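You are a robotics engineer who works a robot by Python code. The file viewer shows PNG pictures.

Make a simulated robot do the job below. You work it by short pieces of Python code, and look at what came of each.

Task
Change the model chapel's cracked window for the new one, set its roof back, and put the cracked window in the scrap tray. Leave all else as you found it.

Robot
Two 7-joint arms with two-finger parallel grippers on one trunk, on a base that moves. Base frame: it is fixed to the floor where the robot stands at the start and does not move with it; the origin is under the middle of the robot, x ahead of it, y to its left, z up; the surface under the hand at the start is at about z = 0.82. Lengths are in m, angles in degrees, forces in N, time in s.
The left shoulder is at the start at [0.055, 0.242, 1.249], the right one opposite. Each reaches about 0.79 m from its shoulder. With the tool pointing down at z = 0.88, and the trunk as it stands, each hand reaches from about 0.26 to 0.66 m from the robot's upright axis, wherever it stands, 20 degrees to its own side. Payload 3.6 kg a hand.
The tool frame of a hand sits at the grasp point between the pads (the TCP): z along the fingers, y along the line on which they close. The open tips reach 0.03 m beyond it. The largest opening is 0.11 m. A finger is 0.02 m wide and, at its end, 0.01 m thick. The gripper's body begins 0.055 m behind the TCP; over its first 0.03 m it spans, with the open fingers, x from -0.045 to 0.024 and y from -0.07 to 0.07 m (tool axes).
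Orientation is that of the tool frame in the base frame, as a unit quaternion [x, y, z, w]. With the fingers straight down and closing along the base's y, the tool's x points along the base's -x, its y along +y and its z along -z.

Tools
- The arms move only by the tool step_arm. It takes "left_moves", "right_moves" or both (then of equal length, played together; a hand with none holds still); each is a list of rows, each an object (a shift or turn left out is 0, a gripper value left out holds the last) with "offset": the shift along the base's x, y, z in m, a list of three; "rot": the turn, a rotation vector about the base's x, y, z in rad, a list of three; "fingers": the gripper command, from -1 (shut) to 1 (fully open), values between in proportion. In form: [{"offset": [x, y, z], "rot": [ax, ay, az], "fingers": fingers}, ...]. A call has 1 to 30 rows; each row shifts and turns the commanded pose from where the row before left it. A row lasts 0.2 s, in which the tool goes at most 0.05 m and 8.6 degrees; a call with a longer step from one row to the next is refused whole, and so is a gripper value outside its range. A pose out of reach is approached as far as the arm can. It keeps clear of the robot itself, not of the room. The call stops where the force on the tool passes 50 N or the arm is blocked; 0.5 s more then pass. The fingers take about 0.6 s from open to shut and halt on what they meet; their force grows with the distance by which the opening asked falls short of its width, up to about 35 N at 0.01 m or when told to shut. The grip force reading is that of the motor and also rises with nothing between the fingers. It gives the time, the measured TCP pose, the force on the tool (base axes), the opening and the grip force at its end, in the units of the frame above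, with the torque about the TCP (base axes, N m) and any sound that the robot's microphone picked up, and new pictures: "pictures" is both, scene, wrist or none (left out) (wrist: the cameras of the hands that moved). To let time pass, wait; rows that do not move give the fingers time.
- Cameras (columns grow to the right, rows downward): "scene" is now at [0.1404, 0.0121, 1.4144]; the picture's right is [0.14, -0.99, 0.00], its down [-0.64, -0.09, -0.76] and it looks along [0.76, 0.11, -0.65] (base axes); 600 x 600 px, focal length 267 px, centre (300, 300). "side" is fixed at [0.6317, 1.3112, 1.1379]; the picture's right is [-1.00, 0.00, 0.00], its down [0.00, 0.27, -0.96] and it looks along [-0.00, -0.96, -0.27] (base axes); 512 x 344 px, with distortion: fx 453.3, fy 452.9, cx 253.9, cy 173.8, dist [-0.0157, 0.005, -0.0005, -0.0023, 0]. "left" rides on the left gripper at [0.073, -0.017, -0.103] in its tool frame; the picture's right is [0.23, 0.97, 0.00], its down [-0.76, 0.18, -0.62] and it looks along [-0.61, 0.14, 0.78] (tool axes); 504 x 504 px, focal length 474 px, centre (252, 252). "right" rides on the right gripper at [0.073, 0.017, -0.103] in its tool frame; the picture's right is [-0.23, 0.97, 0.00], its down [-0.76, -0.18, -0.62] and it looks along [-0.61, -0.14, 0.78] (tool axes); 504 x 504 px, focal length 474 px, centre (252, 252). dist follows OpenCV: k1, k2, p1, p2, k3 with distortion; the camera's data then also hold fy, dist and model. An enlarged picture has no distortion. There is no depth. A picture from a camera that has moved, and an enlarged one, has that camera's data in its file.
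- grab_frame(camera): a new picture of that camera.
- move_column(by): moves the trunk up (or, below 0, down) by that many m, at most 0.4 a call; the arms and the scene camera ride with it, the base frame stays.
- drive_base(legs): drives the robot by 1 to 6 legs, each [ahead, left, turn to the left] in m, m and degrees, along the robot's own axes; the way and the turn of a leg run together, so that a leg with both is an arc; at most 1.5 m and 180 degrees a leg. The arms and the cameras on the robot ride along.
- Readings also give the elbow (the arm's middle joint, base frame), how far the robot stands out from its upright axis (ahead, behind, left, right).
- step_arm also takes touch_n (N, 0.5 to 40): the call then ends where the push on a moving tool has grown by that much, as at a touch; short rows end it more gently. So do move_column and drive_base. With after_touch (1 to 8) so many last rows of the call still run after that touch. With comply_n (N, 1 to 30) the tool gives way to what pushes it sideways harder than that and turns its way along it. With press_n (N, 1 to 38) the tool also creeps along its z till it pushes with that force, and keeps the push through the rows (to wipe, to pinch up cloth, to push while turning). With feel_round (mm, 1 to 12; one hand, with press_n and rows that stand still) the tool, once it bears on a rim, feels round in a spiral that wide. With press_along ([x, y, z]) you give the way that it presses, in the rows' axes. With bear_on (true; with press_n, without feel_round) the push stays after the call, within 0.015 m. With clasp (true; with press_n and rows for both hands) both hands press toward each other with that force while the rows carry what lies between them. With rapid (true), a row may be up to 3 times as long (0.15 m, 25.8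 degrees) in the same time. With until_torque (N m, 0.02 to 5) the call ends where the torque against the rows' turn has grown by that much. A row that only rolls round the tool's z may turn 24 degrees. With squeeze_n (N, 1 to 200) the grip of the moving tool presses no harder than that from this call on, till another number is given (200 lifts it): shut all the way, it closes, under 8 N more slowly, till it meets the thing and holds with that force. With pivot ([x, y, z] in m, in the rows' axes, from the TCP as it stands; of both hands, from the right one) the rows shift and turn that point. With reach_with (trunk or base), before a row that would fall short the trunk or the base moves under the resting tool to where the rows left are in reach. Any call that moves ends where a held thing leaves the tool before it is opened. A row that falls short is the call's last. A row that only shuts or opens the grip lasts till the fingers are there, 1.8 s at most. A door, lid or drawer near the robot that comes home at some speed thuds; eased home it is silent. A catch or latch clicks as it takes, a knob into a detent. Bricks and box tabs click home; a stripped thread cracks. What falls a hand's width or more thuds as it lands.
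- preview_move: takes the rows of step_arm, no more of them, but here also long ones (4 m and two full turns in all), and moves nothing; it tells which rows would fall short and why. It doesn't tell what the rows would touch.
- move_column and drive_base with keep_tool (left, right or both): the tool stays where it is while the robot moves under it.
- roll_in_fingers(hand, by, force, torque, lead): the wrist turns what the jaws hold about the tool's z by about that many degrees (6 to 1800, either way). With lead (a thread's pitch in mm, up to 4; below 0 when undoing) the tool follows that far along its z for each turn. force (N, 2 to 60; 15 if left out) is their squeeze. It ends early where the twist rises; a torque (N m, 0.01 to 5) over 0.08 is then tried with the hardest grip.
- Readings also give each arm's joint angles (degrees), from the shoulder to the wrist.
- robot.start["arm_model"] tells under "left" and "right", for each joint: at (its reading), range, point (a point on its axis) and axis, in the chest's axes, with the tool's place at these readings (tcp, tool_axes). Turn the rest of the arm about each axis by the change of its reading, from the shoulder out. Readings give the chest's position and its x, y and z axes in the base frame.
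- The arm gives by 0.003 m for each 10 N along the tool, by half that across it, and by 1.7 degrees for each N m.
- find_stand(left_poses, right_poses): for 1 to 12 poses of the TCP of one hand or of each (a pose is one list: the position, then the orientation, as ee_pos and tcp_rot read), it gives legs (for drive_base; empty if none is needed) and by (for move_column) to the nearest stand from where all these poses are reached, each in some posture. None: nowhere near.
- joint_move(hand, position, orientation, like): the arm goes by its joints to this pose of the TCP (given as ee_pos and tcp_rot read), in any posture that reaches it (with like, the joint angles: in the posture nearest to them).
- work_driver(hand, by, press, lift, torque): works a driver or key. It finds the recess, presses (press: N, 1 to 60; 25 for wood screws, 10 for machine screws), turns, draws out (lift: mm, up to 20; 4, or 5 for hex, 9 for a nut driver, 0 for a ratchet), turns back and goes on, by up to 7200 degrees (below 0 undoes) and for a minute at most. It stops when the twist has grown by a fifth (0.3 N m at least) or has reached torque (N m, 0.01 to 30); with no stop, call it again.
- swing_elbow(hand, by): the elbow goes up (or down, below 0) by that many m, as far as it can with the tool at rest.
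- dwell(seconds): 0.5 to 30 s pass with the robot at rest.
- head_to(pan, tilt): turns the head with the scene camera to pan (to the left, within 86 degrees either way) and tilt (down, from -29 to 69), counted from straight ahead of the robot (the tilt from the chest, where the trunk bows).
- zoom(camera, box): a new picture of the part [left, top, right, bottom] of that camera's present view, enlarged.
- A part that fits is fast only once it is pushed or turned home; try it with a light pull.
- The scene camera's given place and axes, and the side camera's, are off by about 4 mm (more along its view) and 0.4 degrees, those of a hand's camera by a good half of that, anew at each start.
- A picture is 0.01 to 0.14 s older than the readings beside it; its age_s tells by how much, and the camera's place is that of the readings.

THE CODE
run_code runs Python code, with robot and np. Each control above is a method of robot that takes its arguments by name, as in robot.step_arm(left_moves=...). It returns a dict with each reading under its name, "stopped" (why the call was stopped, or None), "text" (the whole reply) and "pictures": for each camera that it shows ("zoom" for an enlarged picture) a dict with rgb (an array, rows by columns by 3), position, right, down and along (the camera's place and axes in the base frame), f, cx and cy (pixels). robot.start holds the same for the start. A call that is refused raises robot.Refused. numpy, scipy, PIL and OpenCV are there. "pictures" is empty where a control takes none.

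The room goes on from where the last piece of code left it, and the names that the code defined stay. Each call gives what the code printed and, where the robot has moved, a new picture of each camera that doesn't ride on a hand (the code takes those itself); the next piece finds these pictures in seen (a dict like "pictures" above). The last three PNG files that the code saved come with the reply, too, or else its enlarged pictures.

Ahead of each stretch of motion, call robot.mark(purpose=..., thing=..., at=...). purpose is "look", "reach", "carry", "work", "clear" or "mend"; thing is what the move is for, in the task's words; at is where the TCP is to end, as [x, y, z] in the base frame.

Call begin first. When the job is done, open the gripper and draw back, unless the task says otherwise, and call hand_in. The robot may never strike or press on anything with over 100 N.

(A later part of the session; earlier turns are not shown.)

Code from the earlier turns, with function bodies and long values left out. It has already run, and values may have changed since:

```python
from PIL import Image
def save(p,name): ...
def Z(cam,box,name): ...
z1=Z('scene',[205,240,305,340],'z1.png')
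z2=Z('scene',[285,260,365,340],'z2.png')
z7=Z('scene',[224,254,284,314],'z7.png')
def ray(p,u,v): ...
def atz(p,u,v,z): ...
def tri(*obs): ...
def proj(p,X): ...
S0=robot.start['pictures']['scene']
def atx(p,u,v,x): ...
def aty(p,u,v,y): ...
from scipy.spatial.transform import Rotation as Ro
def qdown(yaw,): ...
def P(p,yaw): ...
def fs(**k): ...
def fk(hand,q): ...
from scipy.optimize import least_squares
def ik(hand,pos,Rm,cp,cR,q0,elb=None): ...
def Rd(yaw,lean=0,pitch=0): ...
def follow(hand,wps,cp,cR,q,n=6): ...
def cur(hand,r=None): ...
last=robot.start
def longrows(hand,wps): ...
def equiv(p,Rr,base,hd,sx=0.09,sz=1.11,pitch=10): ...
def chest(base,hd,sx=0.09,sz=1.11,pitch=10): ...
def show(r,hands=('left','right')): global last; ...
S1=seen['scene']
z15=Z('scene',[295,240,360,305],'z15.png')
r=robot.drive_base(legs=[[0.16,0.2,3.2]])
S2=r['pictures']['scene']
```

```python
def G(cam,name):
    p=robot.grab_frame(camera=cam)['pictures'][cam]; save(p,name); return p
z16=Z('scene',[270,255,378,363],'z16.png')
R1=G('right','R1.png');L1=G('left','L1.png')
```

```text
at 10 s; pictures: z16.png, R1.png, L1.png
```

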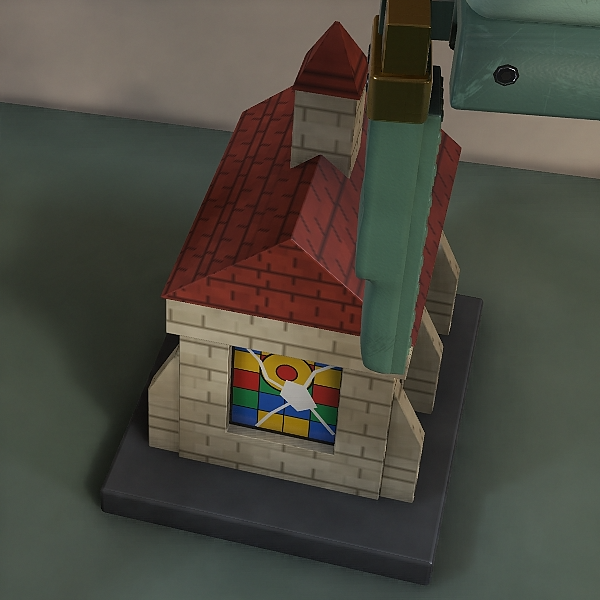

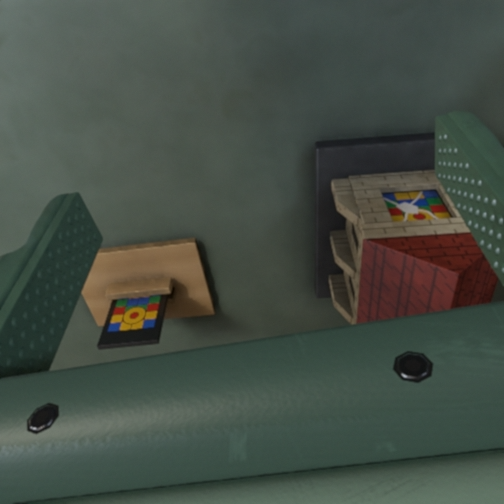

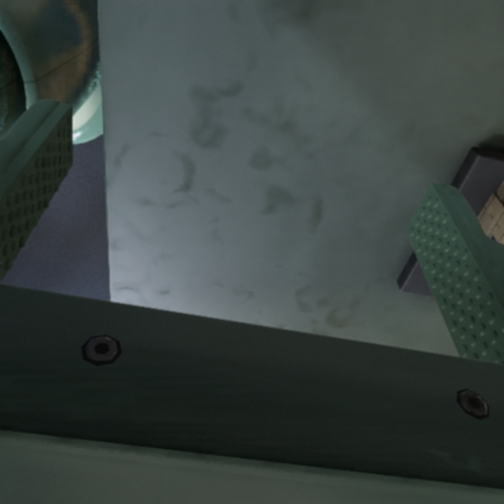

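```python
z17=Z('right',[300,120,504,324],'z17.png')
z18=Z('right',[75,220,225,370],'z18.png')
z19=Z('side',[140,100,230,160],'z19.png')
```

```text
at 10 s; pictures: z17.png, z18.png, z19.png
```

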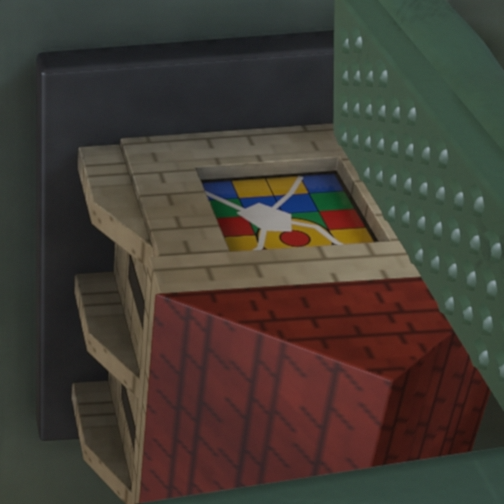

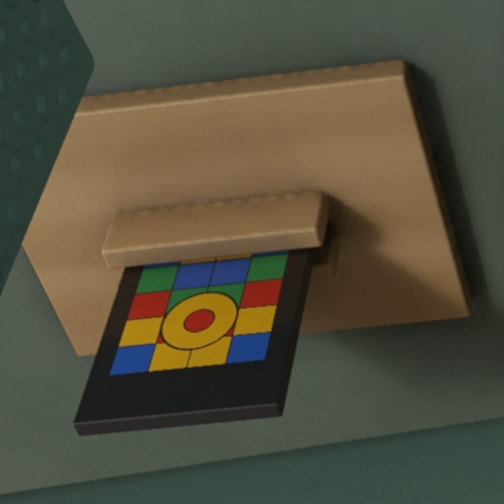

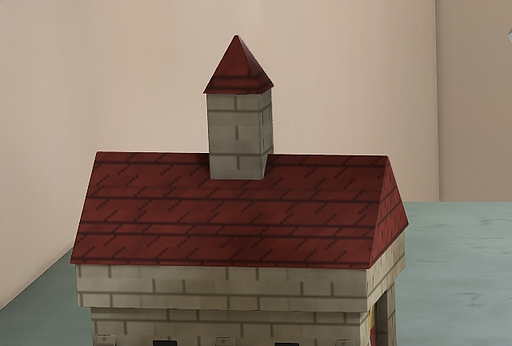

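```python
par=dict(cx=0.795,cy=0.256,psi=-4.5,ztip=1.003,Le=0.061,We=0.045,ze=0.918,zr=0.955,ws=0.012,zs=0.98,Lw=0.056,Ww=0.04,zb=0.83,Wo=0.02,zo=0.85,uw=-0.054,zd=0.88,vd=0.0,
         nx=0.80,ny=0.03,npsi=0.0,nW=0.024,nT=0.002,nz=0.89,ndz=0.025,nPw=0.019,nPz=0.012)
def model(P_):
    c,s=np.cos(np.radians(P_['psi'])),np.sin(np.radians(P_['psi']))
    C=lambda u,v,z:np.array([P_['cx']+c*u-s*v,P_['cy']+s*u+c*v,z])
    M={'tip':C(0,0,P_['ztip']),'rF':C(-P_['Le'],0,P_['zr']),'rB':C(P_['Le'],0,P_['zr']),'dot':C(P_['uw'],P_['vd'],P_['zd'])}
    for a,su in (('F',-1),('B',1)):
        for b_,sv in (('L',1),('R',-1)):
            M['e'+a+b_]=C(su*P_['Le'],sv*P_['We'],P_['ze']);M['s'+a+b_]=C(su*P_['ws'],sv*P_['ws'],P_['zs']);M['w'+a+b_]=C(su*P_['Lw'],sv*P_['Ww'],P_['zb'])
            M['o'+b_]=C(-P_['Lw'],sv*P_['Wo'],P_['zo'])
    c2,s2=np.cos(np.radians(P_['npsi'])),np.sin(np.radians(P_['npsi']))
    N=lambda u,v,z:np.array([P_['nx']+c2*u-s2*v,P_['ny']+s2*u+c2*v,z])
    M['ndot']=N(-P_['nT'],0,P_['nz']-P_['ndz'])
    for b_,sv in (('L',1),('R',-1)):
        M['nF'+b_]=N(-P_['nT'],sv*P_['nW'],P_['nz']);M['nB'+b_]=N(P_['nT'],sv*P_['nW'],P_['nz']);M['np'+b_]=N(-P_['nT'],sv*P_['nPw'],P_['nz']-P_['nPz'])
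    for fn in extra_models: fn(P_,M,C,N)
    return M
extra_models=[]
OBS=[('scene',z1,dict(tip=(262,111),eFL=(155,310),eFR=(325,335),eBR=(399,202),rF=(227,263),rB=(313,133),wFR=(334,456),wFL=(194,435),oL=(222,411),oR=(296,423),dot=(255.5,364))),
('scene',z7,dict(tip=(246,44),eFL=(66,377),eFR=(352,419),eBR=(475,196),rF=(188,296),rB=(333,80),sFL=(203,125),sFR=(278,134),sBR=(306,96),oL=(179,545),oR=(303,564),dot=(236,467))),
('scene',z16,dict(tip=(337,20),eFL=(161,297),rF=(291,236),sFL=(292,89),sFR=(360,99),wFL=(179,457),wFR=(379,499),oL=(226,431),oR=(334,453),dot=(286.5,373),eBL=(243,112),eBR=(461,148))),
('right',z17,dict(eFR=(156,294),rF=(390,381),wFR=(121,139),oR=(196,168),oL=(337,158),dot=(295,238))),
('side',z19,dict(tip=(237,34),eFL=(367,268),eBL=(70,263),eFR=(409,226),rF=(387,155),rB=(96,152),sBL=(203,93),sFL=(262,94),sFR=(273,86))),
('scene',z2,dict(nFL=(240,209),nFR=(361,220),nBL=(241,203),nBR=(362,214),ndot=(295.5,272),npL=(252,239),npR=(345,248))),
('scene',z15,dict(nFL=(204,172),nBL=(205,164),ndot=(286,269.5),npL=(221,218),npR=(357,229))),
('right',z18,dict(nFL=(279,403),nBL=(282,415),nFR=(74,423),nBR=(79,435),ndot=(199.5,320.5),npL=(265,359),npR=(109,375)))]
CAMS=['scene','side','left','right'];CE={c:np.zeros(6) for c in CAMS}
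def corr(cam,p,e=None):
    e=CE[cam] if e is None else e
    A=np.array([p['right'],p['down'],p['along']]).T
    A2=A@Ro.from_rotvec(e[3:]).as_matrix()
    q=dict(p);q['position']=np.array(p['position'])+A@e[:3];q['right'],q['down'],q['along']=A2.T
    return q
def BA(verbose=True):
    global par,CE,SD
    ks=list(par)
    def un(x): return dict(zip(ks,x[:len(ks)])),{c:x[len(ks)+6*i:len(ks)+6*i+6] for i,c in enumerate(CAMS)}
    def f(x,pr=False):
        P_,E=un(x);M=model(P_);res=[]
        for cam,p,o in OBS:
            q=corr(cam,p,E[cam]);rr={k:proj(q,M[k])-np.array(uv) for k,uv in o.items()}
            res+= [v/1.5 for v in rr.values()]
            if pr: print(cam,'rms',np.sqrt(np.mean(np.square(list(rr.values())))).round(2),{k:v.round(1) for k,v in rr.items() if np.abs(v).max()>3})
        for c in CAMS:
            k=1 if c in('scene','side') else 0.55
            res.append(E[c]/(k*np.array([.003,.003,.005,.005,.005,.005])))
        res.append((x[:len(ks)]-x0[:len(ks)])*0.01)
        return np.concatenate(res)
    x0=np.r_[[par[k] for k in ks],np.concatenate([CE[c] for c in CAMS])]
    s=least_squares(f,x0,x_scale='jac',loss='soft_l1',f_scale=2)
    par,CE=un(s.x);f(s.x,verbose)
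    sd=np.sqrt(np.diag(np.linalg.inv(s.jac.T@s.jac)));SD=dict(zip(ks,sd))
    if verbose:
        print({k:(round(float(v),4),round(float(SD[k]),4)) for k,v in par.items()})
        for c in CAMS: print(c,CE[c][:3]*1000,np.degrees(CE[c][3:]))
BA()
```

```text
scene rms 0.67 {}
scene rms 0.81 {}
scene rms 0.61 {}
right rms 0.6 {}
side rms 0.82 {}
scene rms 0.48 {}
scene rms 0.54 {}
right rms 0.6 {}
{'cx': (0.7945, 0.0022), 'cy': (0.2558, 0.0016), 'psi': (-4.9834, 0.1635), 'ztip': (1.0083, 0.0022), 'Le': (0.0603, 0.0002), 'We': (0.0453, 0.0002), 'ze': (0.9217, 0.0023), 'zr': (0.9594, 0.0023), 'ws': (0.0118, 0.0002), 'zs': (0.9857, 0.0022), 'Lw': (0.0552, 0.0006), 'Ww': (0.0398, 0.0003), 'zb': (0.8341, 0.0025), 'Wo': (0.0208, 0.0002), 'zo': (0.8546, 0.0024), 'uw': (-0.0493, 0.0014), 'zd': (0.8858, 0.0027), 'vd': (0.0002, 0.0007), 'nx': (0.8263, 0.0023), 'ny': (0.0259, 0.0017), 'npsi': (-1.2351, 0.4584), 'nW': (0.0259, 0.0002), 'nT': (0.0022, 0.0002), 'nz': (0.8979, 0.0022), 'ndz': (0.0313, 0.0004), 'nPw': (0.0202, 0.0002), 'nPz': (0.0152, 0.0003)}
scene [ 0.5678 -2.6468 -3.1491] [0.3595 0.0172 0.0295]
side [0.7547 0.391  3.2572] [ 0.1053  0.0933 -0.0386]
left [ 0. -0.  0.] [ 0. -0.  0.]
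right [ 0.33   -0.2718  1.4679] [0.1745 0.0985 0.0388]
at 10 s; pictures: none, as the robot has not moved
```

```python
from scipy.spatial.transform import Slerp
def fw(w): return float(np.clip(2*w/0.11-1,-1,1))
def path(hand,wps,v=0.2,w=40,sm=0.4,n=None,t0=0.0):
    """wps: (pos, Rot or None, width or None[, speed]); smooth rows"""
    p,Rr=cur(hand);g=last[hand+'_grip_width'];useg=any(x[2] is not None for x in wps)
    Ps=[p];Rs=[Rr];Gs=[g];Ts=[0]
    if t0>0: Ps.append(p);Rs.append(Rr);Gs.append(g);Ts.append(t0)
    for x in wps:
        q=np.array(x[0],float);Rq=x[1] if x[1] is not None else Rs[-1];gq=x[2] if x[2] is not None else Gs[-1]
        vv=x[3] if len(x)>3 else v
        dt=max(np.linalg.norm(q-Ps[-1])/vv,np.degrees((Rq*Rs[-1].inv()).magnitude())/w,0.02)
        Ps.append(q);Rs.append(Rq);Gs.append(gq);Ts.append(Ts[-1]+dt)
    Ps=np.array(Ps);T=Ts[-1]+sm;N=int(np.ceil(T/0.2-1e-6));sl=Slerp(Ts,Ro.concatenate(Rs))
    rows=[];pp,Rp=p,Rr;tr=[]
    for i in range(1,N+1):
        ts=np.clip(T*i/N-np.linspace(0,sm,9),0,Ts[-1])
        q=np.array([np.interp(ts,Ts,Ps[:,k]).mean() for k in range(3)]);Rq=sl(ts).mean()
        row={'offset':list(map(float,q-pp)),'rot':list(map(float,(Rq*Rp.inv()).as_rotvec()))}
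        if useg: row['fingers']=fw(np.interp(ts,Ts,Gs).mean())
        rows.append(row);pp,Rp=q,Rq;tr.append(q)
    path.trace=np.array(tr)
    return rows
def pad(a,b):
    n=max(len(a),len(b));z=lambda k:[{'offset':[0,0,0]} for _ in range(k)]
    return a+z(n-len(a)),b+z(n-len(b))
def Cw(u,v,z):
    c,s=np.cos(np.radians(par['psi'])),np.sin(np.radians(par['psi']))
    return np.array([par['cx']+c*u-s*v,par['cy']+s*u+c*v,z])
Rt_=Rd(-90+par['psi'],25);tz=Rt_.as_matrix()[:,2];print(tz)
pg=Cw(0,-0.0067,0.993);pre=pg-0.03*tz
rows=path('right',[([0.76,0.165,1.06],Rd(-72,19),0.06),(pg-0.06*tz+[0,-0.01,0],Rt_,0.055),(pre,None,None,0.1)])
print(len(rows),path.trace,robot.preview_move(right_moves=rows)['text'])
robot.mark(purpose='reach',thing="chapel's roof",at=list(map(float,pg)))
r=robot.step_arm(right_moves=rows);show(r)
R2=G('right','R2.png');z20=Z('scene',[270,225,400,365],'z20.png');z21=Z('side',[120,70,250,160],'z21.png')
```

```text
[ 0.0367  0.421  -0.9063]
17 [[0.6221 0.1648 1.0551]
 [0.632  0.1648 1.0555]
 [0.6461 0.1648 1.056 ]
 [0.6602 0.1649 1.0565]
 [0.6743 0.1649 1.057 ]
 [0.6885 0.1649 1.0575]
 [0.7026 0.1649 1.058 ]
 [0.7168 0.1649 1.0585]
 [0.7309 0.165  1.059 ]
 [0.745  0.165  1.0595]
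 [0.7582 0.1691 1.0588]
 [0.7697 0.1801 1.0561]
 [0.78   0.1958 1.052 ]
 [0.7882 0.2109 1.0455]
 [0.7921 0.2244 1.0344]
 [0.7927 0.2331 1.0242]
 [0.7928 0.2365 1.0202]] every row is in reach
t 14.9 stopped: None
left [0.5569 0.3789 1.0192] yaw/lean/pitch [-95.27   0.08   0.08] F [0.3, 0.1, 0.0] T [0.03, 0.01, -0.02] w 0.1101 0.0 q [148.9, 35.6, -121.8, 121.6, 145.7, -85.1, -3.6] el [0.4277, 0.6229, 1.2866]
right [0.7927 0.2357 1.0221] yaw/lean/pitch [-94.82  24.96  -0.34] F [-0.4, -0.8, 0.3] T [0.01, -0.02, 0.0] w 0.0555 0.1 q [112.3, 10.6, -89.3, 56.2, -96.4, 91.4, -63.6] el [0.576, -0.0435, 1.1544]
right joints allow a turn about the tool's z of [240.0, -100.0]
at 15 s; pictures: scene, side, R2.png, z20.png, z21.png
```

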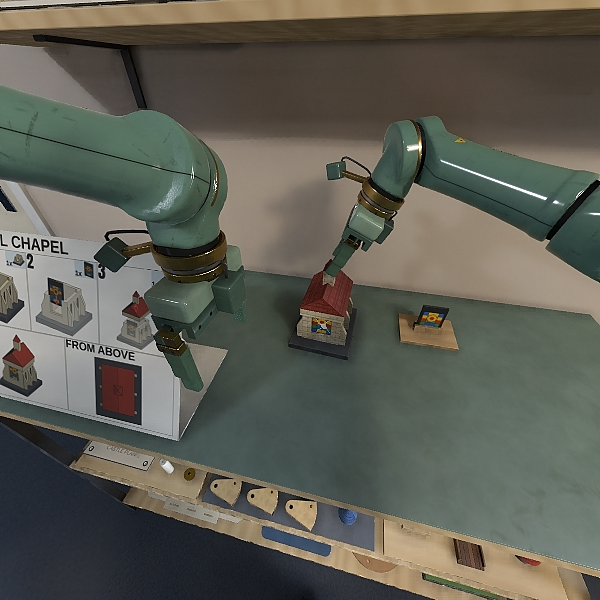

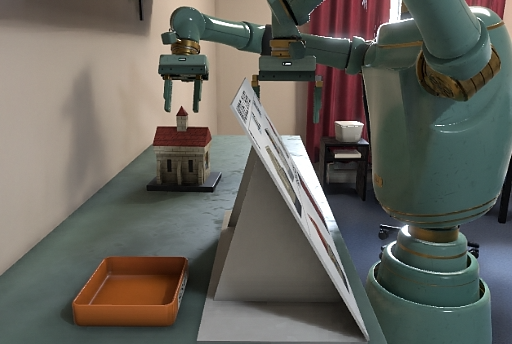

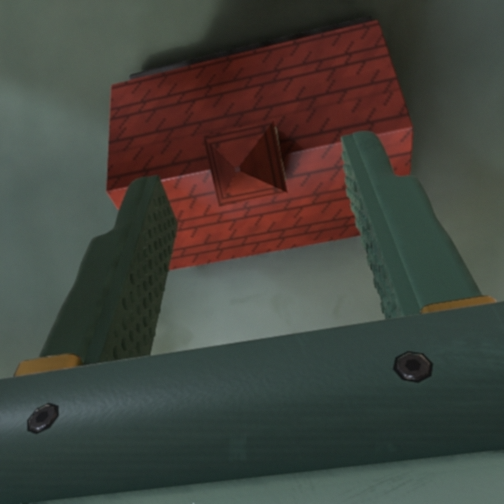

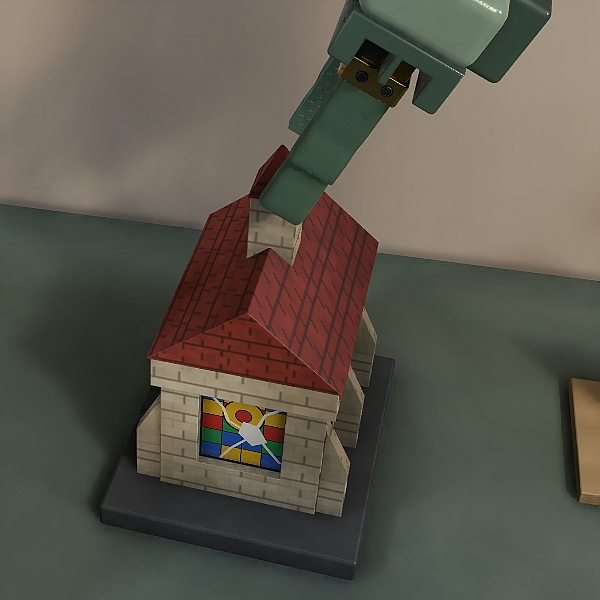

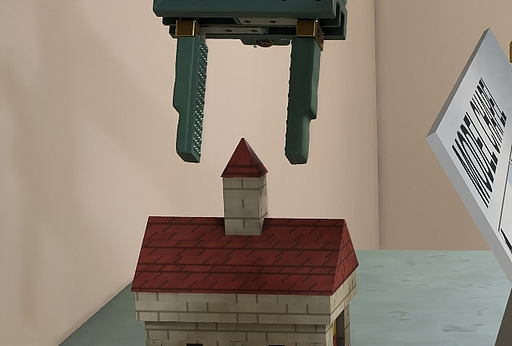

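```python
OBS.append(('right',R2,dict(eFL=(112,84),eBL=(378,21),rF=(107,189),rB=(412,125),tip=(241,169),sFL=(205,135),sBL=(273,121),sBR=(287,191),sFR=(219,205))))
BA()
z22=Z('scene',[395,290,465,360],'z22.png')
z23=Z('scene',[285,290,357,362],'z23.png')
import cv2
def overlay(cam,p,pts,name,sc=1):
    im=np.ascontiguousarray(np.asarray(p['rgb']).astype(np.uint8)).copy();q=corr(cam,p)
    if sc!=1: im=cv2.resize(im,None,fx=sc,fy=sc,interpolation=cv2.INTER_CUBIC)
    for X in pts:
        u,v=proj(q,X)*sc; cv2.circle(im,(int(round(u)),int(round(v))),2,(255,0,255),-1)
    Image.fromarray(im).save(name)
def tips(hand):
    p,Rr=cur(hand);w=last[hand+'_grip_width']/2
    return [p+Rr.apply([x,y,0.03]) for x in(-.01,.01) for y in (-w,w)]
overlay('side',z21,tips('right')+list(model(par).values()),'ov.png',2)
```

```text
scene rms 0.67 {}
scene rms 0.81 {}
scene rms 0.65 {}
right rms 0.6 {}
side rms 0.83 {}
scene rms 0.44 {}
scene rms 0.49 {}
right rms 0.6 {}
right rms 0.94 {}
{'cx': (0.7918, 0.0006), 'cy': (0.2547, 0.0006), 'psi': (-5.0745, 0.143), 'ztip': (1.0083, 0.002), 'Le': (0.0603, 0.0002), 'We': (0.0452, 0.0002), 'ze': (0.9218, 0.002), 'zr': (0.9595, 0.002), 'ws': (0.0117, 0.0001), 'zs': (0.9857, 0.002), 'Lw': (0.0553, 0.0006), 'Ww': (0.0398, 0.0003), 'zb': (0.8343, 0.0022), 'Wo': (0.0208, 0.0002), 'zo': (0.8547, 0.0021), 'uw': (-0.0494, 0.0014), 'zd': (0.886, 0.0025), 'vd': (0.0002, 0.0007), 'nx': (0.8238, 0.0011), 'ny': (0.025, 0.0006), 'npsi': (-1.2485, 0.4527), 'nW': (0.0259, 0.0002), 'nT': (0.0022, 0.0002), 'nz': (0.8976, 0.0021), 'ndz': (0.0314, 0.0004), 'nPw': (0.0202, 0.0002), 'nPz': (0.0152, 0.0003)}
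scene [ 0.9453 -1.0856 -5.0662] [0.339  0.0265 0.0655]
side [1.3986 0.2558 4.2447] [ 0.1147  0.2018 -0.0184]
left [ 0.  0. -0.] [ 0.  0. -0.]
right [-0.8457 -1.8942  0.0527] [0.2315 0.0796 0.0212]
at 15 s; pictures: z22.png, z23.png, ov.png
```

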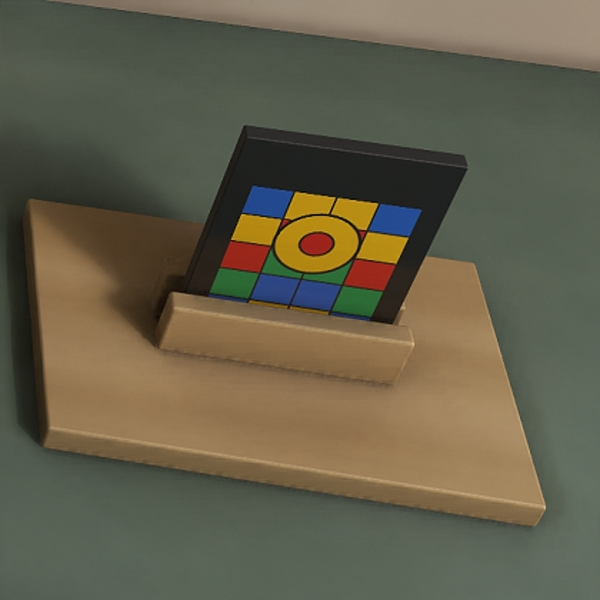

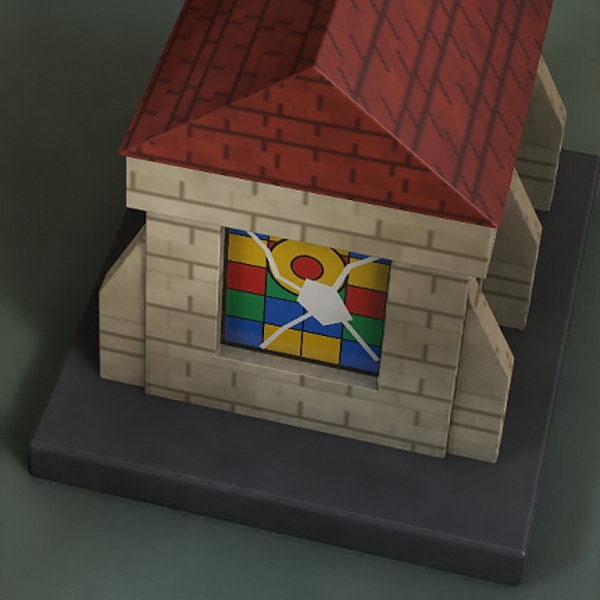

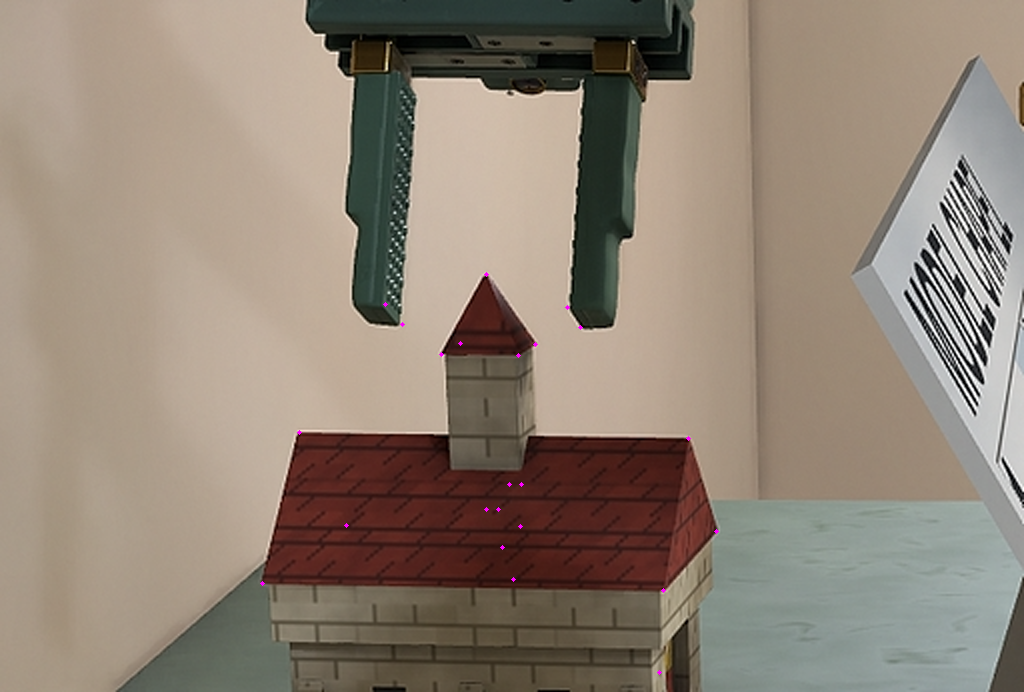

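```python
EST={'right':[np.array([0.79275,0.2361,1.0212]),Ro.concatenate([Rt_,Ro.from_quat(last['right_tcp_rot'])]).mean(),2],
     'left':[np.array([0.5577,0.3782,1.020]),Ro.from_quat(last['left_tcp_rot']),2]}
def cur(hand,r=None): return EST[hand][0].copy(),EST[hand][1]
def reading(hand,r=None):
    r=r or last; return np.array(r[hand+'_ee_pos']),Ro.from_quat(r[hand+'_tcp_rot'])
def step(left=None,right=None,reset=False,**k):
    if left is not None and right is not None: left,right=pad(left,right)
    a={}
    if left is not None:a['left_moves']=left
    if right is not None:a['right_moves']=right
    r=robot.step_arm(**a,**k)
    hs=[h for h,x in(('left',left),('right',right)) if x is not None]
    show(r,hs)
    for h in hs:
        p,Rr,n=EST[h];pm,Rm=reading(h,r)
        for row in a[h+'_moves']:
            p=p+np.array(row.get('offset',[0,0,0]));Rr=Ro.from_rotvec(row.get('rot',[0,0,0]))*Rr
        print(h,'aim',p,'reading-aim mm',((pm-p)*1000).round(1),np.degrees((Rm*Rr.inv()).as_rotvec()).round(2))
        if r['stopped'] or reset or np.linalg.norm(pm-p)>0.004: EST[h]=[pm,Rm,1]
        else:
            n=min(n+1,6);EST[h]=[p+(pm-p)/n,Ro.from_rotvec((Rm*Rr.inv()).as_rotvec()/n)*Rr,n]
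    return r
def mark(purpose,thing,at): robot.mark(purpose=purpose,thing=thing,at=list(map(float,at)))
Rt_=Rd(-90+par['psi'],25);pg=Cw(0,-0.0067,0.9935)
mark('reach',"chapel's roof",pg)
r=step(right=path('right',[(pg,Rt_,0.036,0.07)])+[{'fingers':-1}],squeeze_n=25)
roof_grasp=cur('right');roof_read=reading('right')
R3=G('right','R3.png');z24=Z('side',[120,70,250,200],'z24.png')
```

```text
t 17.1 stopped: None
right [0.7894 0.2485 0.9933] yaw/lean/pitch [-95.06  24.87  -0.05] F [0.8, -0.1, -0.2] T [-0.1, -0.05, -0.04] w 0.0331 20.3 q [109.5, 9.3, -89.6, 56.4, -97.2, 88.3, -61.6] el [0.5803, -0.0349, 1.1401]
right joints allow a turn about the tool's z of [240.0, -110.0]
right aim [0.7912 0.2481 0.9935] reading-aim mm [-1.8  0.4 -0.2] [-0.14 -0.03 -0.  ]
at 17 s; pictures: scene, side, R3.png, z24.png
```

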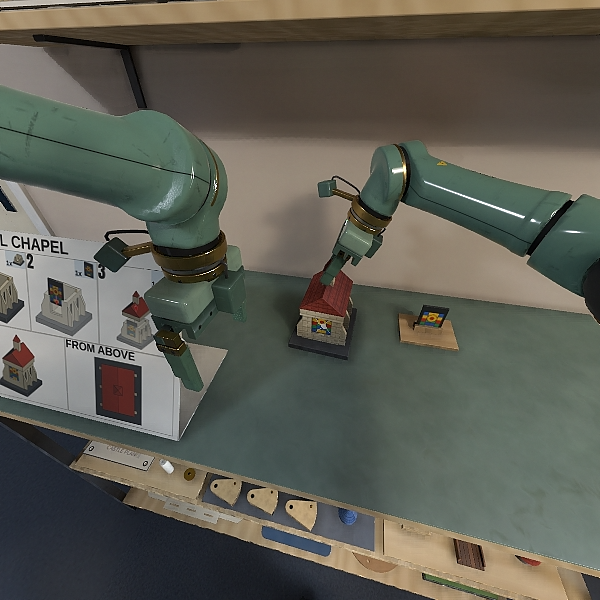

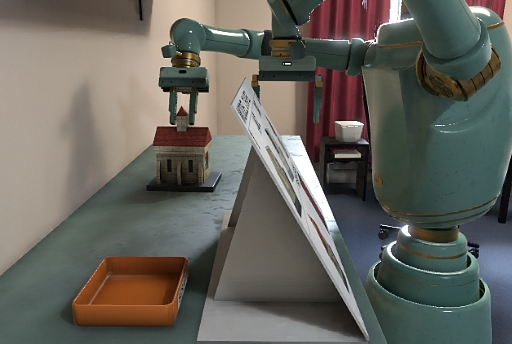

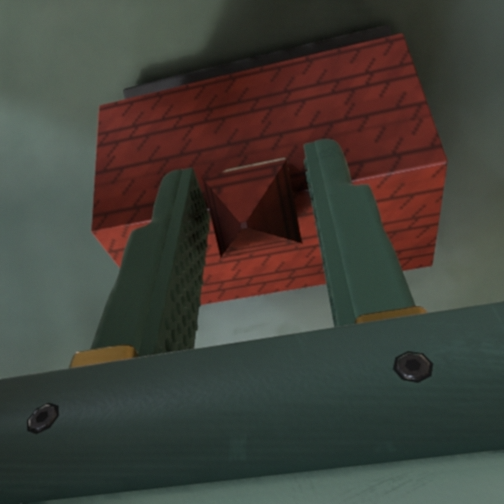

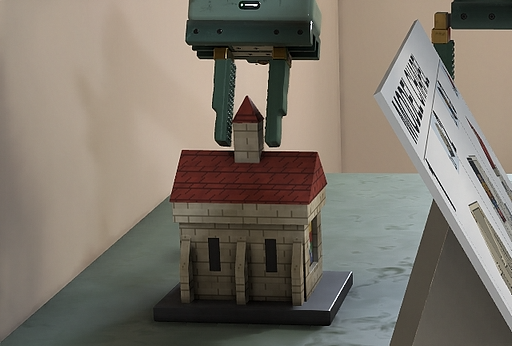

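```python
r=robot.grab_frame(camera='right');print(r['text']);save(r['pictures']['right'],'R3.png');R3b=r['pictures']['right']
z24=Z('side',[140,80,230,150],'z24.png')
```

```text
taken
at 17 s; pictures: R3.png, z24.png
```

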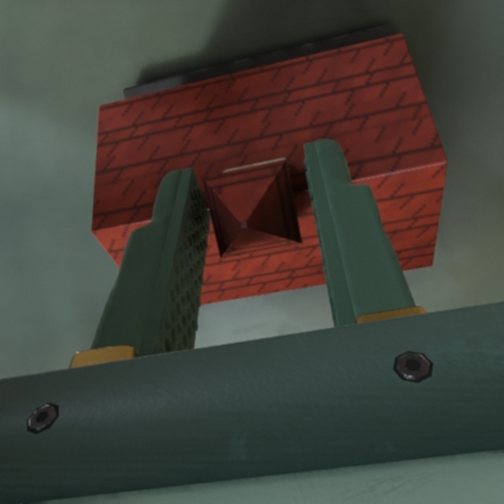

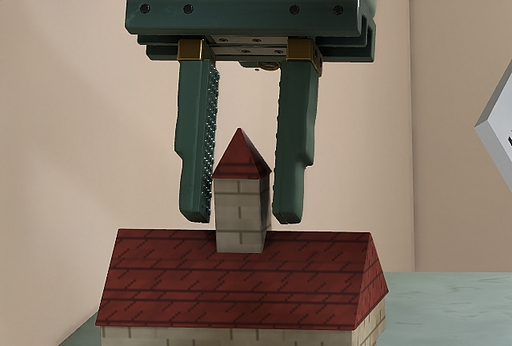

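```python
r=robot.dwell(seconds=0.5);show(r,['right'])
R3c=G('right','R3.png')
```

```text
t 17.6 stopped: None
right [0.7894 0.2485 0.9933] yaw/lean/pitch [-95.06  24.87  -0.05] F [0.3, -0.4, 0.4] T [0.01, -0.03, 0.0] w 0.0331 20.3 q [109.5, 9.3, -89.6, 56.4, -97.2, 88.3, -61.6] el [0.5803, -0.0349, 1.1401]
left_mean force [0.05, -0.35, 0.09]
right_mean force [0.77, -0.33, 0.14]
at 18 s; pictures: scene, side, R3.png
```

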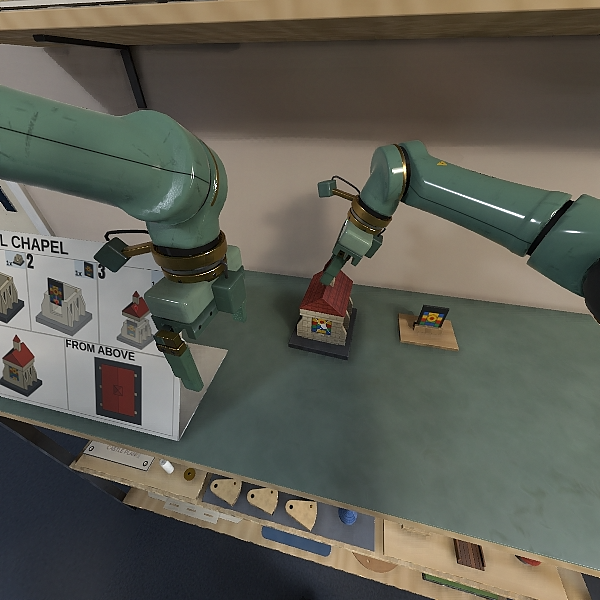

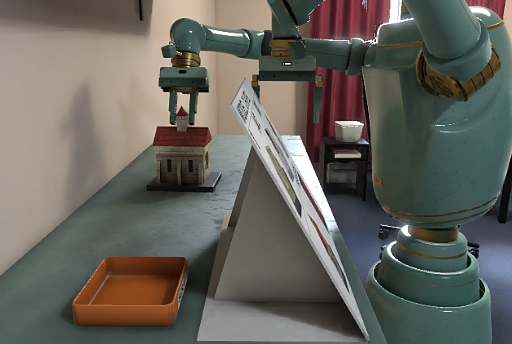

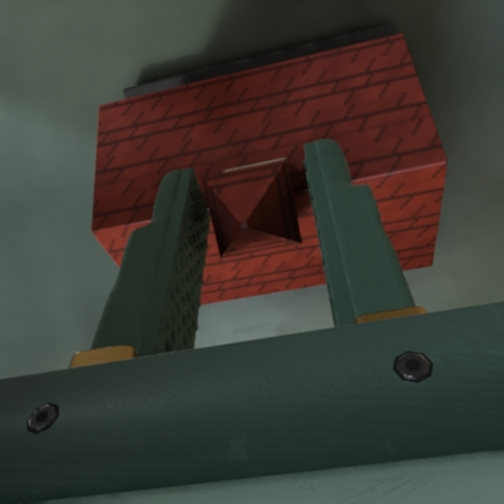

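```python
p,Rr=cur('right')
mark('carry',"chapel's roof",p+[0,0,0.03])
r=step(right=path('right',[(p+[0,0,0.012],None,None,0.02),(p+[0,0,0.03],None,None,0.05)]))
R4=G('right','R4.png');z25=Z('side',[120,70,250,200],'z25.png');z26=Z('scene',[270,240,390,360],'z26.png')
```

```text
t 19.4 stopped: None
right [0.791  0.2495 1.0238] yaw/lean/pitch [-94.98  24.77   0.02] F [0.0, -0.1, -3.4] T [-0.01, 0.0, 0.01] w 0.0331 20.8 q [112.6, 8.4, -89.4, 54.3, -96.3, 91.7, -63.3] el [0.5761, -0.0308, 1.1595]
right joints allow a turn about the tool's z of [240.0, -100.0]
right aim [0.7906 0.2482 1.0234] reading-aim mm [0.4 1.3 0.4] [-0.19  0.04  0.1 ]
at 19 s; pictures: scene, side, R4.png, z25.png, z26.png
```

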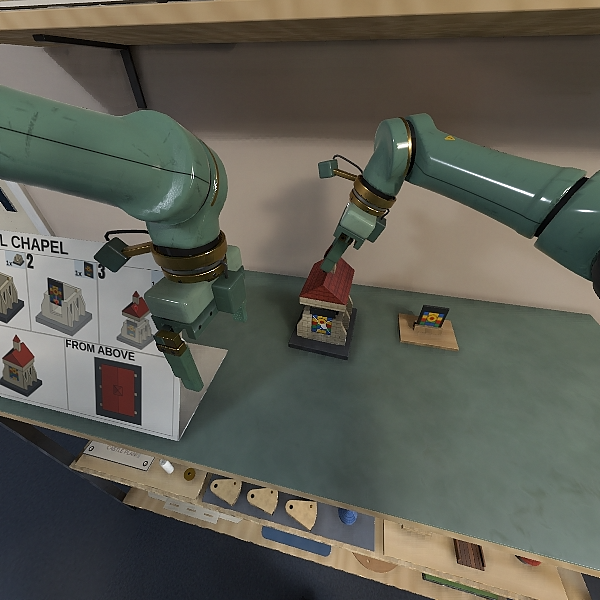

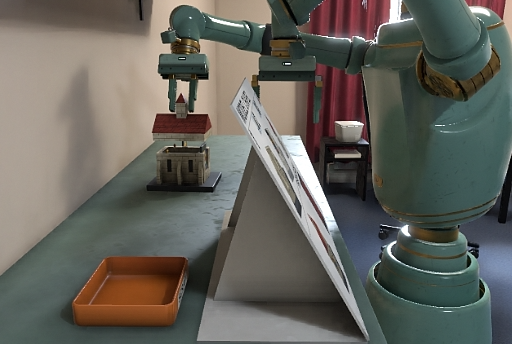

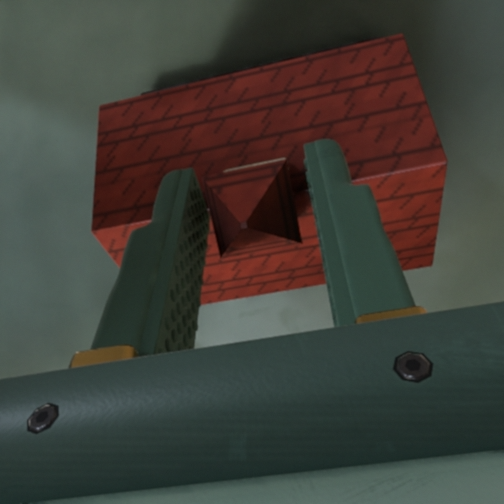

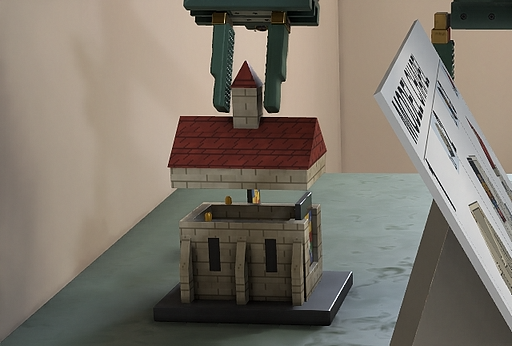

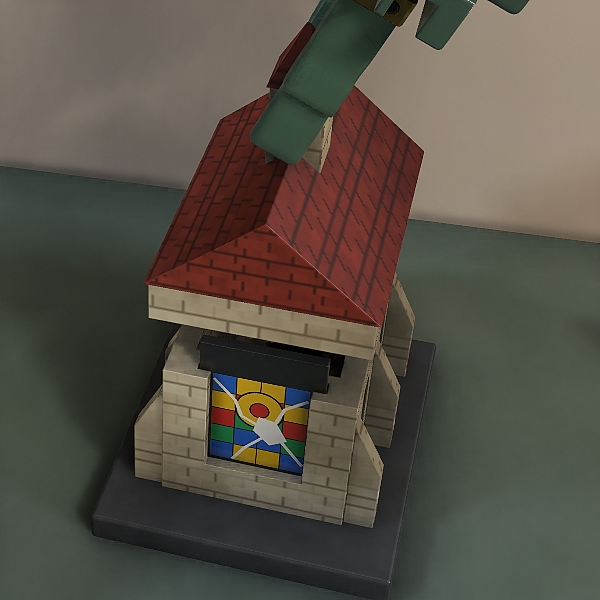

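```python
par.update(cu=-0.047,cv=0.0,cz=0.917,zw=0.904)
def m_cr(P_,M,C,N):
    for b_,sv in (('L',1),('R',-1)):
        M['cF'+b_]=C(P_['cu']-P_['nT'],P_['cv']+sv*P_['nW'],P_['cz']);M['cB'+b_]=C(P_['cu']+P_['nT'],P_['cv']+sv*P_['nW'],P_['cz'])
        M['tF'+b_]=C(-P_['Lw'],sv*P_['Ww'],P_['zw']);M['tB'+b_]=C(P_['Lw'],sv*P_['Ww'],P_['zw']);M['to'+b_]=C(-P_['Lw'],sv*P_['Wo'],P_['zw'])
extra_models.append(m_cr)
OBS.append(('scene',z26,dict(cFL=(199,342),cFR=(330,367),cBL=(201,336),cBR=(330,361),tFL=(162,367),tFR=(361,404),wFL=(163,482),wFR=(343,525),oL=(206,463),oR=(302,484),dot=(260,410))))
OBS.append(('scene',z22,dict(nFL=(245,136),nBL=(245,125),nFR=(467,166),nBR=(464,155),ndot=(316.5,244),npL=(253,185),npR=(421,209))))
BA()
Rw=Rd(-90+par['psi'])
pc=Cw(par['cu'],par['cv'],par['cz']+0.03-0.012)
p,Rr=cur('right');spot=np.array([0.665,0.085,0.9934-par['zw']+0.822])
rr=path('right',[(p+[-0.03,-0.075,0.004],None,None,0.15),([0.70,0.115,1.0],None,None,0.18),(spot+[0,0,0.04],None,None,0.16),(spot+[0,0,0.009],None,None,0.08)])
lr=path('left',[(pc+[-0.04,0.03,0.06],Rw,0.05,0.14),(pc+[0,0,0.032],Rw,0.034,0.1)],t0=0.6)
print(len(rr),len(lr),spot,pc)
a,b_=pad(lr,rr);print(robot.preview_move(left_moves=a,right_moves=b_)['text'])
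```

```text
scene rms 0.7 {}
scene rms 0.82 {}
scene rms 0.7 {}
right rms 0.66 {}
side rms 0.84 {}
scene rms 0.48 {}
scene rms 0.43 {}
right rms 0.67 {}
right rms 0.95 {}
scene rms 1.12 {'wFL': array([-1.4,  3. ])}
scene rms 0.68 {}
{'cx': (0.7916, 0.0005), 'cy': (0.2546, 0.0006), 'psi': (-5.0484, 0.1378), 'ztip': (1.0084, 0.002), 'Le': (0.0603, 0.0002), 'We': (0.0452, 0.0002), 'ze': (0.9219, 0.002), 'zr': (0.9596, 0.002), 'ws': (0.0117, 0.0001), 'zs': (0.9858, 0.002), 'Lw': (0.0552, 0.0005), 'Ww': (0.04, 0.0002), 'zb': (0.8347, 0.0021), 'Wo': (0.0208, 0.0002), 'zo': (0.8547, 0.0021), 'uw': (-0.0495, 0.0013), 'zd': (0.8863, 0.0024), 'vd': (0.0001, 0.0006), 'nx': (0.8239, 0.0009), 'ny': (0.025, 0.0006), 'npsi': (-1.2692, 0.3654), 'nW': (0.0259, 0.0001), 'nT': (0.0021, 0.0002), 'nz': (0.8975, 0.002), 'ndz': (0.0315, 0.0003), 'nPw': (0.0201, 0.0002), 'nPz': (0.0153, 0.0003), 'cu': (-0.0553, 0.005), 'cv': (-0.0012, 0.0009), 'cz': (0.9244, 0.0049), 'zw': (0.9059, 0.0021)}
scene [ 0.8143 -1.1881 -5.0217] [0.3322 0.0405 0.0614]
side [1.4348 0.1998 4.6917] [ 0.1213  0.2051 -0.0209]
left [0. 0. 0.] [-0.  0. -0.]
right [-0.9782 -1.7248  0.338 ] [ 0.2532  0.0921 -0.0028]
12 14 [0.665  0.085  0.9095] [0.7365 0.2583 0.9424]
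every row is in reach
at 19 s; pictures: scene, side
```

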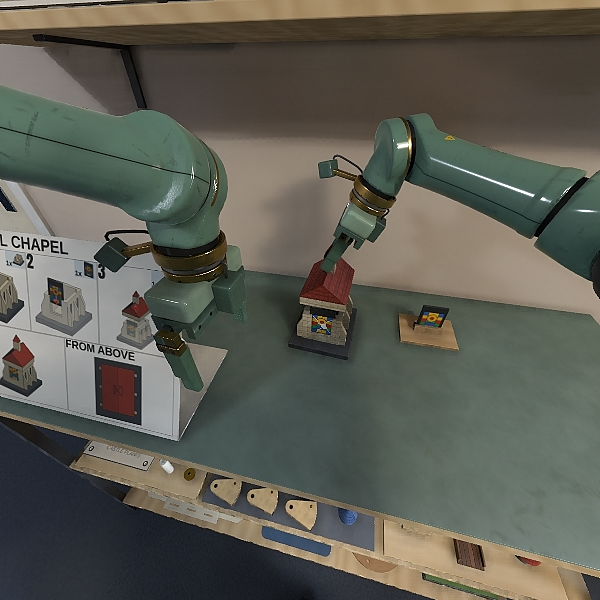

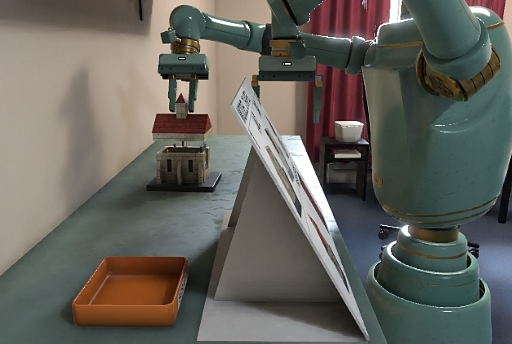

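```python
def m_dot(P_,M,C,N): M['dot']=C(P_['cu']-P_['nT'],P_['cv'],P_['cz']-P_['ndz'])
extra_models.append(m_dot)
OBS.append(('side',z25,dict(cFL=(300,207),cBL=(295,207),cFR=(311,193))))
BA(False);print({k:(round(par[k],4),round(SD[k],4)) for k in('cx','cy','psi','cu','cv','cz','zw')})
pc=Cw(par['cu'],par['cv'],par['cz']+0.03-0.012)
rr=path('right',[(p+[-0.03,-0.075,0.004],None,None,0.15),([0.70,0.115,1.0],None,None,0.18),(spot+[0,0,0.04],None,None,0.16),(spot+[0,0,0.009],None,None,0.08)])
lr=path('left',[([0.615,0.325,1.02],None,0.08,0.14),(pc+[-0.03,0.015,0.06],Rw,0.045,0.14),(pc+[0,0,0.032],Rw,0.034,0.1)],t0=0.4)
mark('carry',"chapel's roof",spot)
r=step(left=lr,right=rr)
r=step(right=[{'offset':[0,0,-0.003]}]*5,touch_n=4);print(r['text'][:200])
R5=G('right','R5.png');L2=G('left','L2.png');z27=Z('scene',[280,270,370,360],'z27.png')
```

```text
{'cx': (np.float64(0.7916), np.float64(0.0005)), 'cy': (np.float64(0.2546), np.float64(0.0006)), 'psi': (np.float64(-5.0457), np.float64(0.1374)), 'cu': (np.float64(-0.0467), np.float64(0.0006)), 'cv': (np.float64(0.0004), np.float64(0.0003)), 'cz': (np.float64(0.9167), np.float64(0.0021)), 'zw': (np.float64(0.9058), np.float64(0.0021))}
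t 23.3 stopped: None
left [0.7463 0.2597 0.9673] yaw/lean/pitch [-95.27   0.15   0.17] F [-1.0, 0.3, 0.1] T [-0.02, -0.01, 0.01] w 0.0353 0.1 q [121.0, 3.4, -112.1, 62.0, 145.4, -97.4, -16.0] el [0.5392, 0.4616, 1.1893]
right [0.6664 0.0836 0.9182] yaw/lean/pitch [-94.98  24.77   0.02] F [-0.4, 0.3, -2.3] T [-0.03, -0.01, -0.01] w 0.0331 20.7 q [101.1, 50.2, -90.1, 109.9, -103.9, 78.0, -46.1] el [0.4996, -0.2431, 1.0968]
left joints allow a turn about the tool's z of [190.0, -200.0]
right joints allow a turn about the tool's z of [220.0, -120.0]
left aim [0.7451 0.2591 0.9667] reading-aim mm [1.2 0.6 0.6] [ 0.17  0.15 -0.22]
right aim [0.665  0.085  0.9185] reading-aim mm [ 1.4 -1.4 -0.3] [-0.14  0.03  0.07]
t 24.9 stopped: stopped in row 5 (right hand): the force on the tool changed by as much as was asked; the commanded pose now lies on the row's line, as far along as the tool got
right [0.6657 0.0847 0.9092] yaw/lean/pitch [-94.98  24.92   0.02] F [0.9, -0.1, -0.6] T [0.07, -0.03, -0.01] w 0.0331 21.1 q [100.1, 50.2, -90.3, 110.0, -104.5, 76.9, -45.8] el [0.5025, -0.2378, 1.0937]
right joints allow a turn about the tool's z of [250.0, -120.0]
stopped in row 5 (right hand) the force on the tool changed by as much as was asked; the commanded pose now lies on the row's line, as far along as the tool got
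right aim [0.6653 0.0847 0.9034] reading-aim mm [ 0.4 -0.   5.8] [0.05 0.02 0.06]
time: 24.9
left_ee_pos: [0.7461, 0.2596, 0.9672]
left_tcp_rot: [0.739, 0.674, 0.0, -0.002]
left_contact_force: [-0.6, 0.5, -0.3]
left_ft_torque: [0.01, 0.02, 0.0]
left_grip_width: 0.0353
left_grip_for
at 25 s; pictures: scene, side, R5.png, L2.png, z27.png
```

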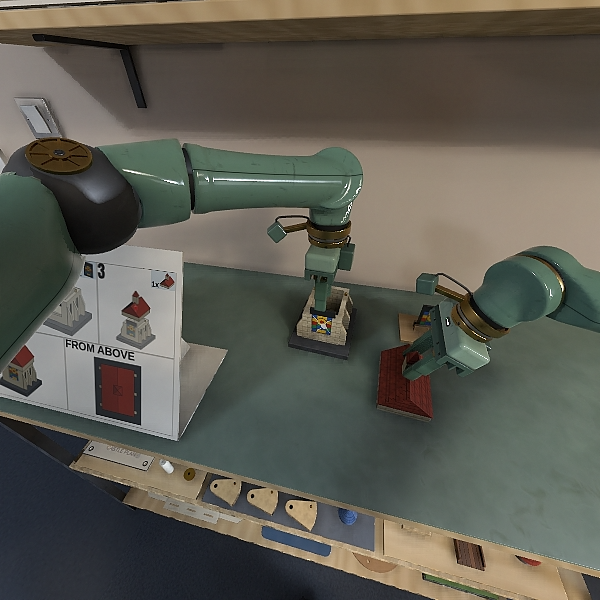

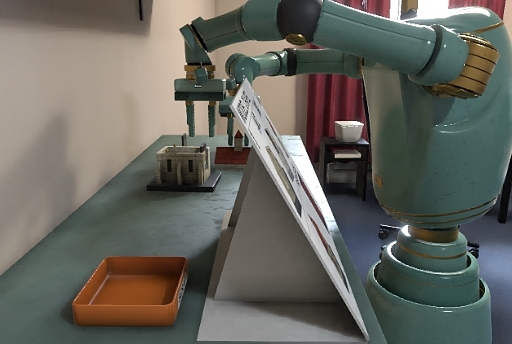

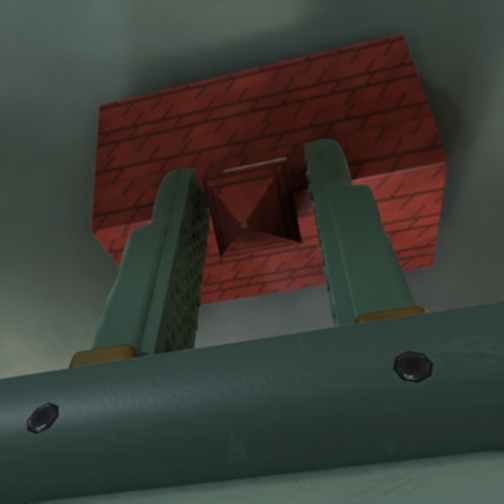

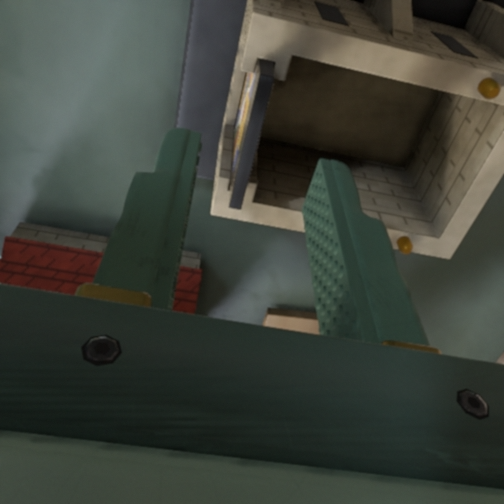

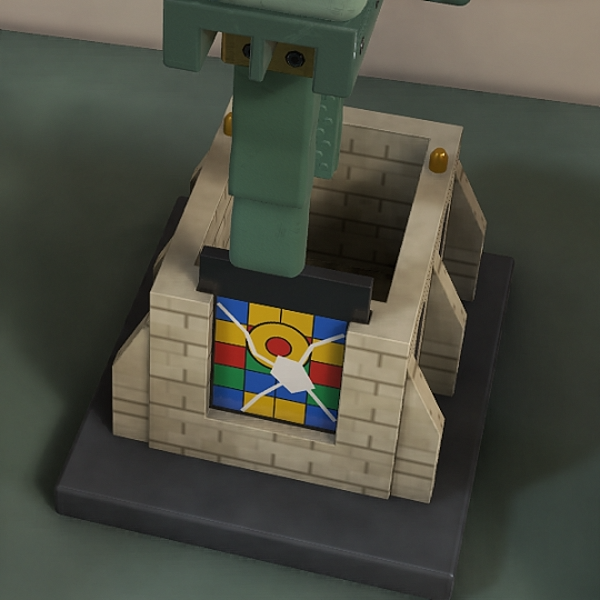

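```python
roof_down=[np.array([0.6655,0.0847,0.9094]),cur('right')[1]]
EST['right'][0]=roof_down[0].copy();EST['right'][2]=3
OBS.append(('left',L2,dict(cFL=(258,60),cBL=(275,63),cFR=(229,206),cBR=(241,209),tFL=(252,13),tFR=(211,215),tBR=(451,259))))
OBS.append(('scene',z27,dict(cFL=(201,254),cBL=(203,246),cFR=(372,287),cBR=(373,279),tFL=(150,292),tFR=(409,342),tBR=(462,126),wFL=(149,448),wFR=(389,499),oL=(206,417),oR=(335,444),dot=(278,347))))
BA()
def tool(hand,X,rd=True):
    p,Rr=reading(hand) if rd else cur(hand); return Rr.inv().apply(np.array(X)-p)
M=model(par)
for k in('cFL','cBL','cFR','cBR'): print(k,tool('left',M[k]))
z28=Z('left',[150,0,370,220],'z28.png');overlay('left',z28,tips('left')+[M[k] for k in('cFL','cBL','cFR','cBR')],'z28.png')
z29=Z('side',[170,110,245,165],'z29.png');overlay('side',z29,tips('left')+[M[k] for k in('cFL','cBL','cFR','cBR')],'z29.png')
```

```text
scene rms 0.7 {}
scene rms 0.89 {}
scene rms 0.67 {}
right rms 0.57 {}
side rms 0.85 {}
scene rms 0.52 {}
scene rms 0.61 {}
right rms 0.77 {}
right rms 1.0 {}
scene rms 1.45 {'wFL': array([-0.7,  3.5])}
scene rms 0.9 {}
side rms 1.03 {}
left rms 3.07 {'cFL': array([2.8, 6.4]), 'cBL': array([-0.7,  6.5]), 'tFL': array([ 0.1, -5.9])}
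scene rms 0.99 {}
{'cx': (0.7915, 0.0005), 'cy': (0.2546, 0.0005), 'psi': (-4.9284, 0.1198), 'ztip': (1.0083, 0.0015), 'Le': (0.0602, 0.0002), 'We': (0.0453, 0.0002), 'ze': (0.9219, 0.0015), 'zr': (0.9595, 0.0015), 'ws': (0.0117, 0.0001), 'zs': (0.9857, 0.0015), 'Lw': (0.0545, 0.0003), 'Ww': (0.0398, 0.0002), 'zb': (0.8338, 0.0016), 'Wo': (0.0208, 0.0002), 'zo': (0.854, 0.0015), 'uw': (-0.0495, 100.0), 'zd': (0.8863, 100.0), 'vd': (0.0001, 100.0), 'nx': (0.8244, 0.0008), 'ny': (0.0249, 0.0005), 'npsi': (-1.0374, 0.3578), 'nW': (0.0261, 0.0001), 'nT': (0.0022, 0.0001), 'nz': (0.8974, 0.0016), 'ndz': (0.0313, 0.0003), 'nPw': (0.0201, 0.0002), 'nPz': (0.0153, 0.0003), 'cu': (-0.0465, 0.0004), 'cv': (0.0004, 0.0002), 'cz': (0.9167, 0.0015), 'zw': (0.9042, 0.0015)}
scene [ 0.6739 -0.5014 -4.8397] [ 0.3841  0.0613 -0.0146]
side [ 1.4791 -0.0505  6.2671] [ 0.1201  0.1999 -0.0408]
left [0.7543 1.3366 2.8112] [ 0.0179 -0.0075  0.0736]
right [-1.0746 -1.8285  0.5927] [ 0.2177  0.0917 -0.0697]
cFL [ 0.0253 -0.0031  0.0506]
cBL [0.0253 0.0013 0.0506]
cFR [-0.027  -0.0028  0.0504]
cBR [-0.0269  0.0016  0.0504]
at 25 s; pictures: z28.png, z29.png
```

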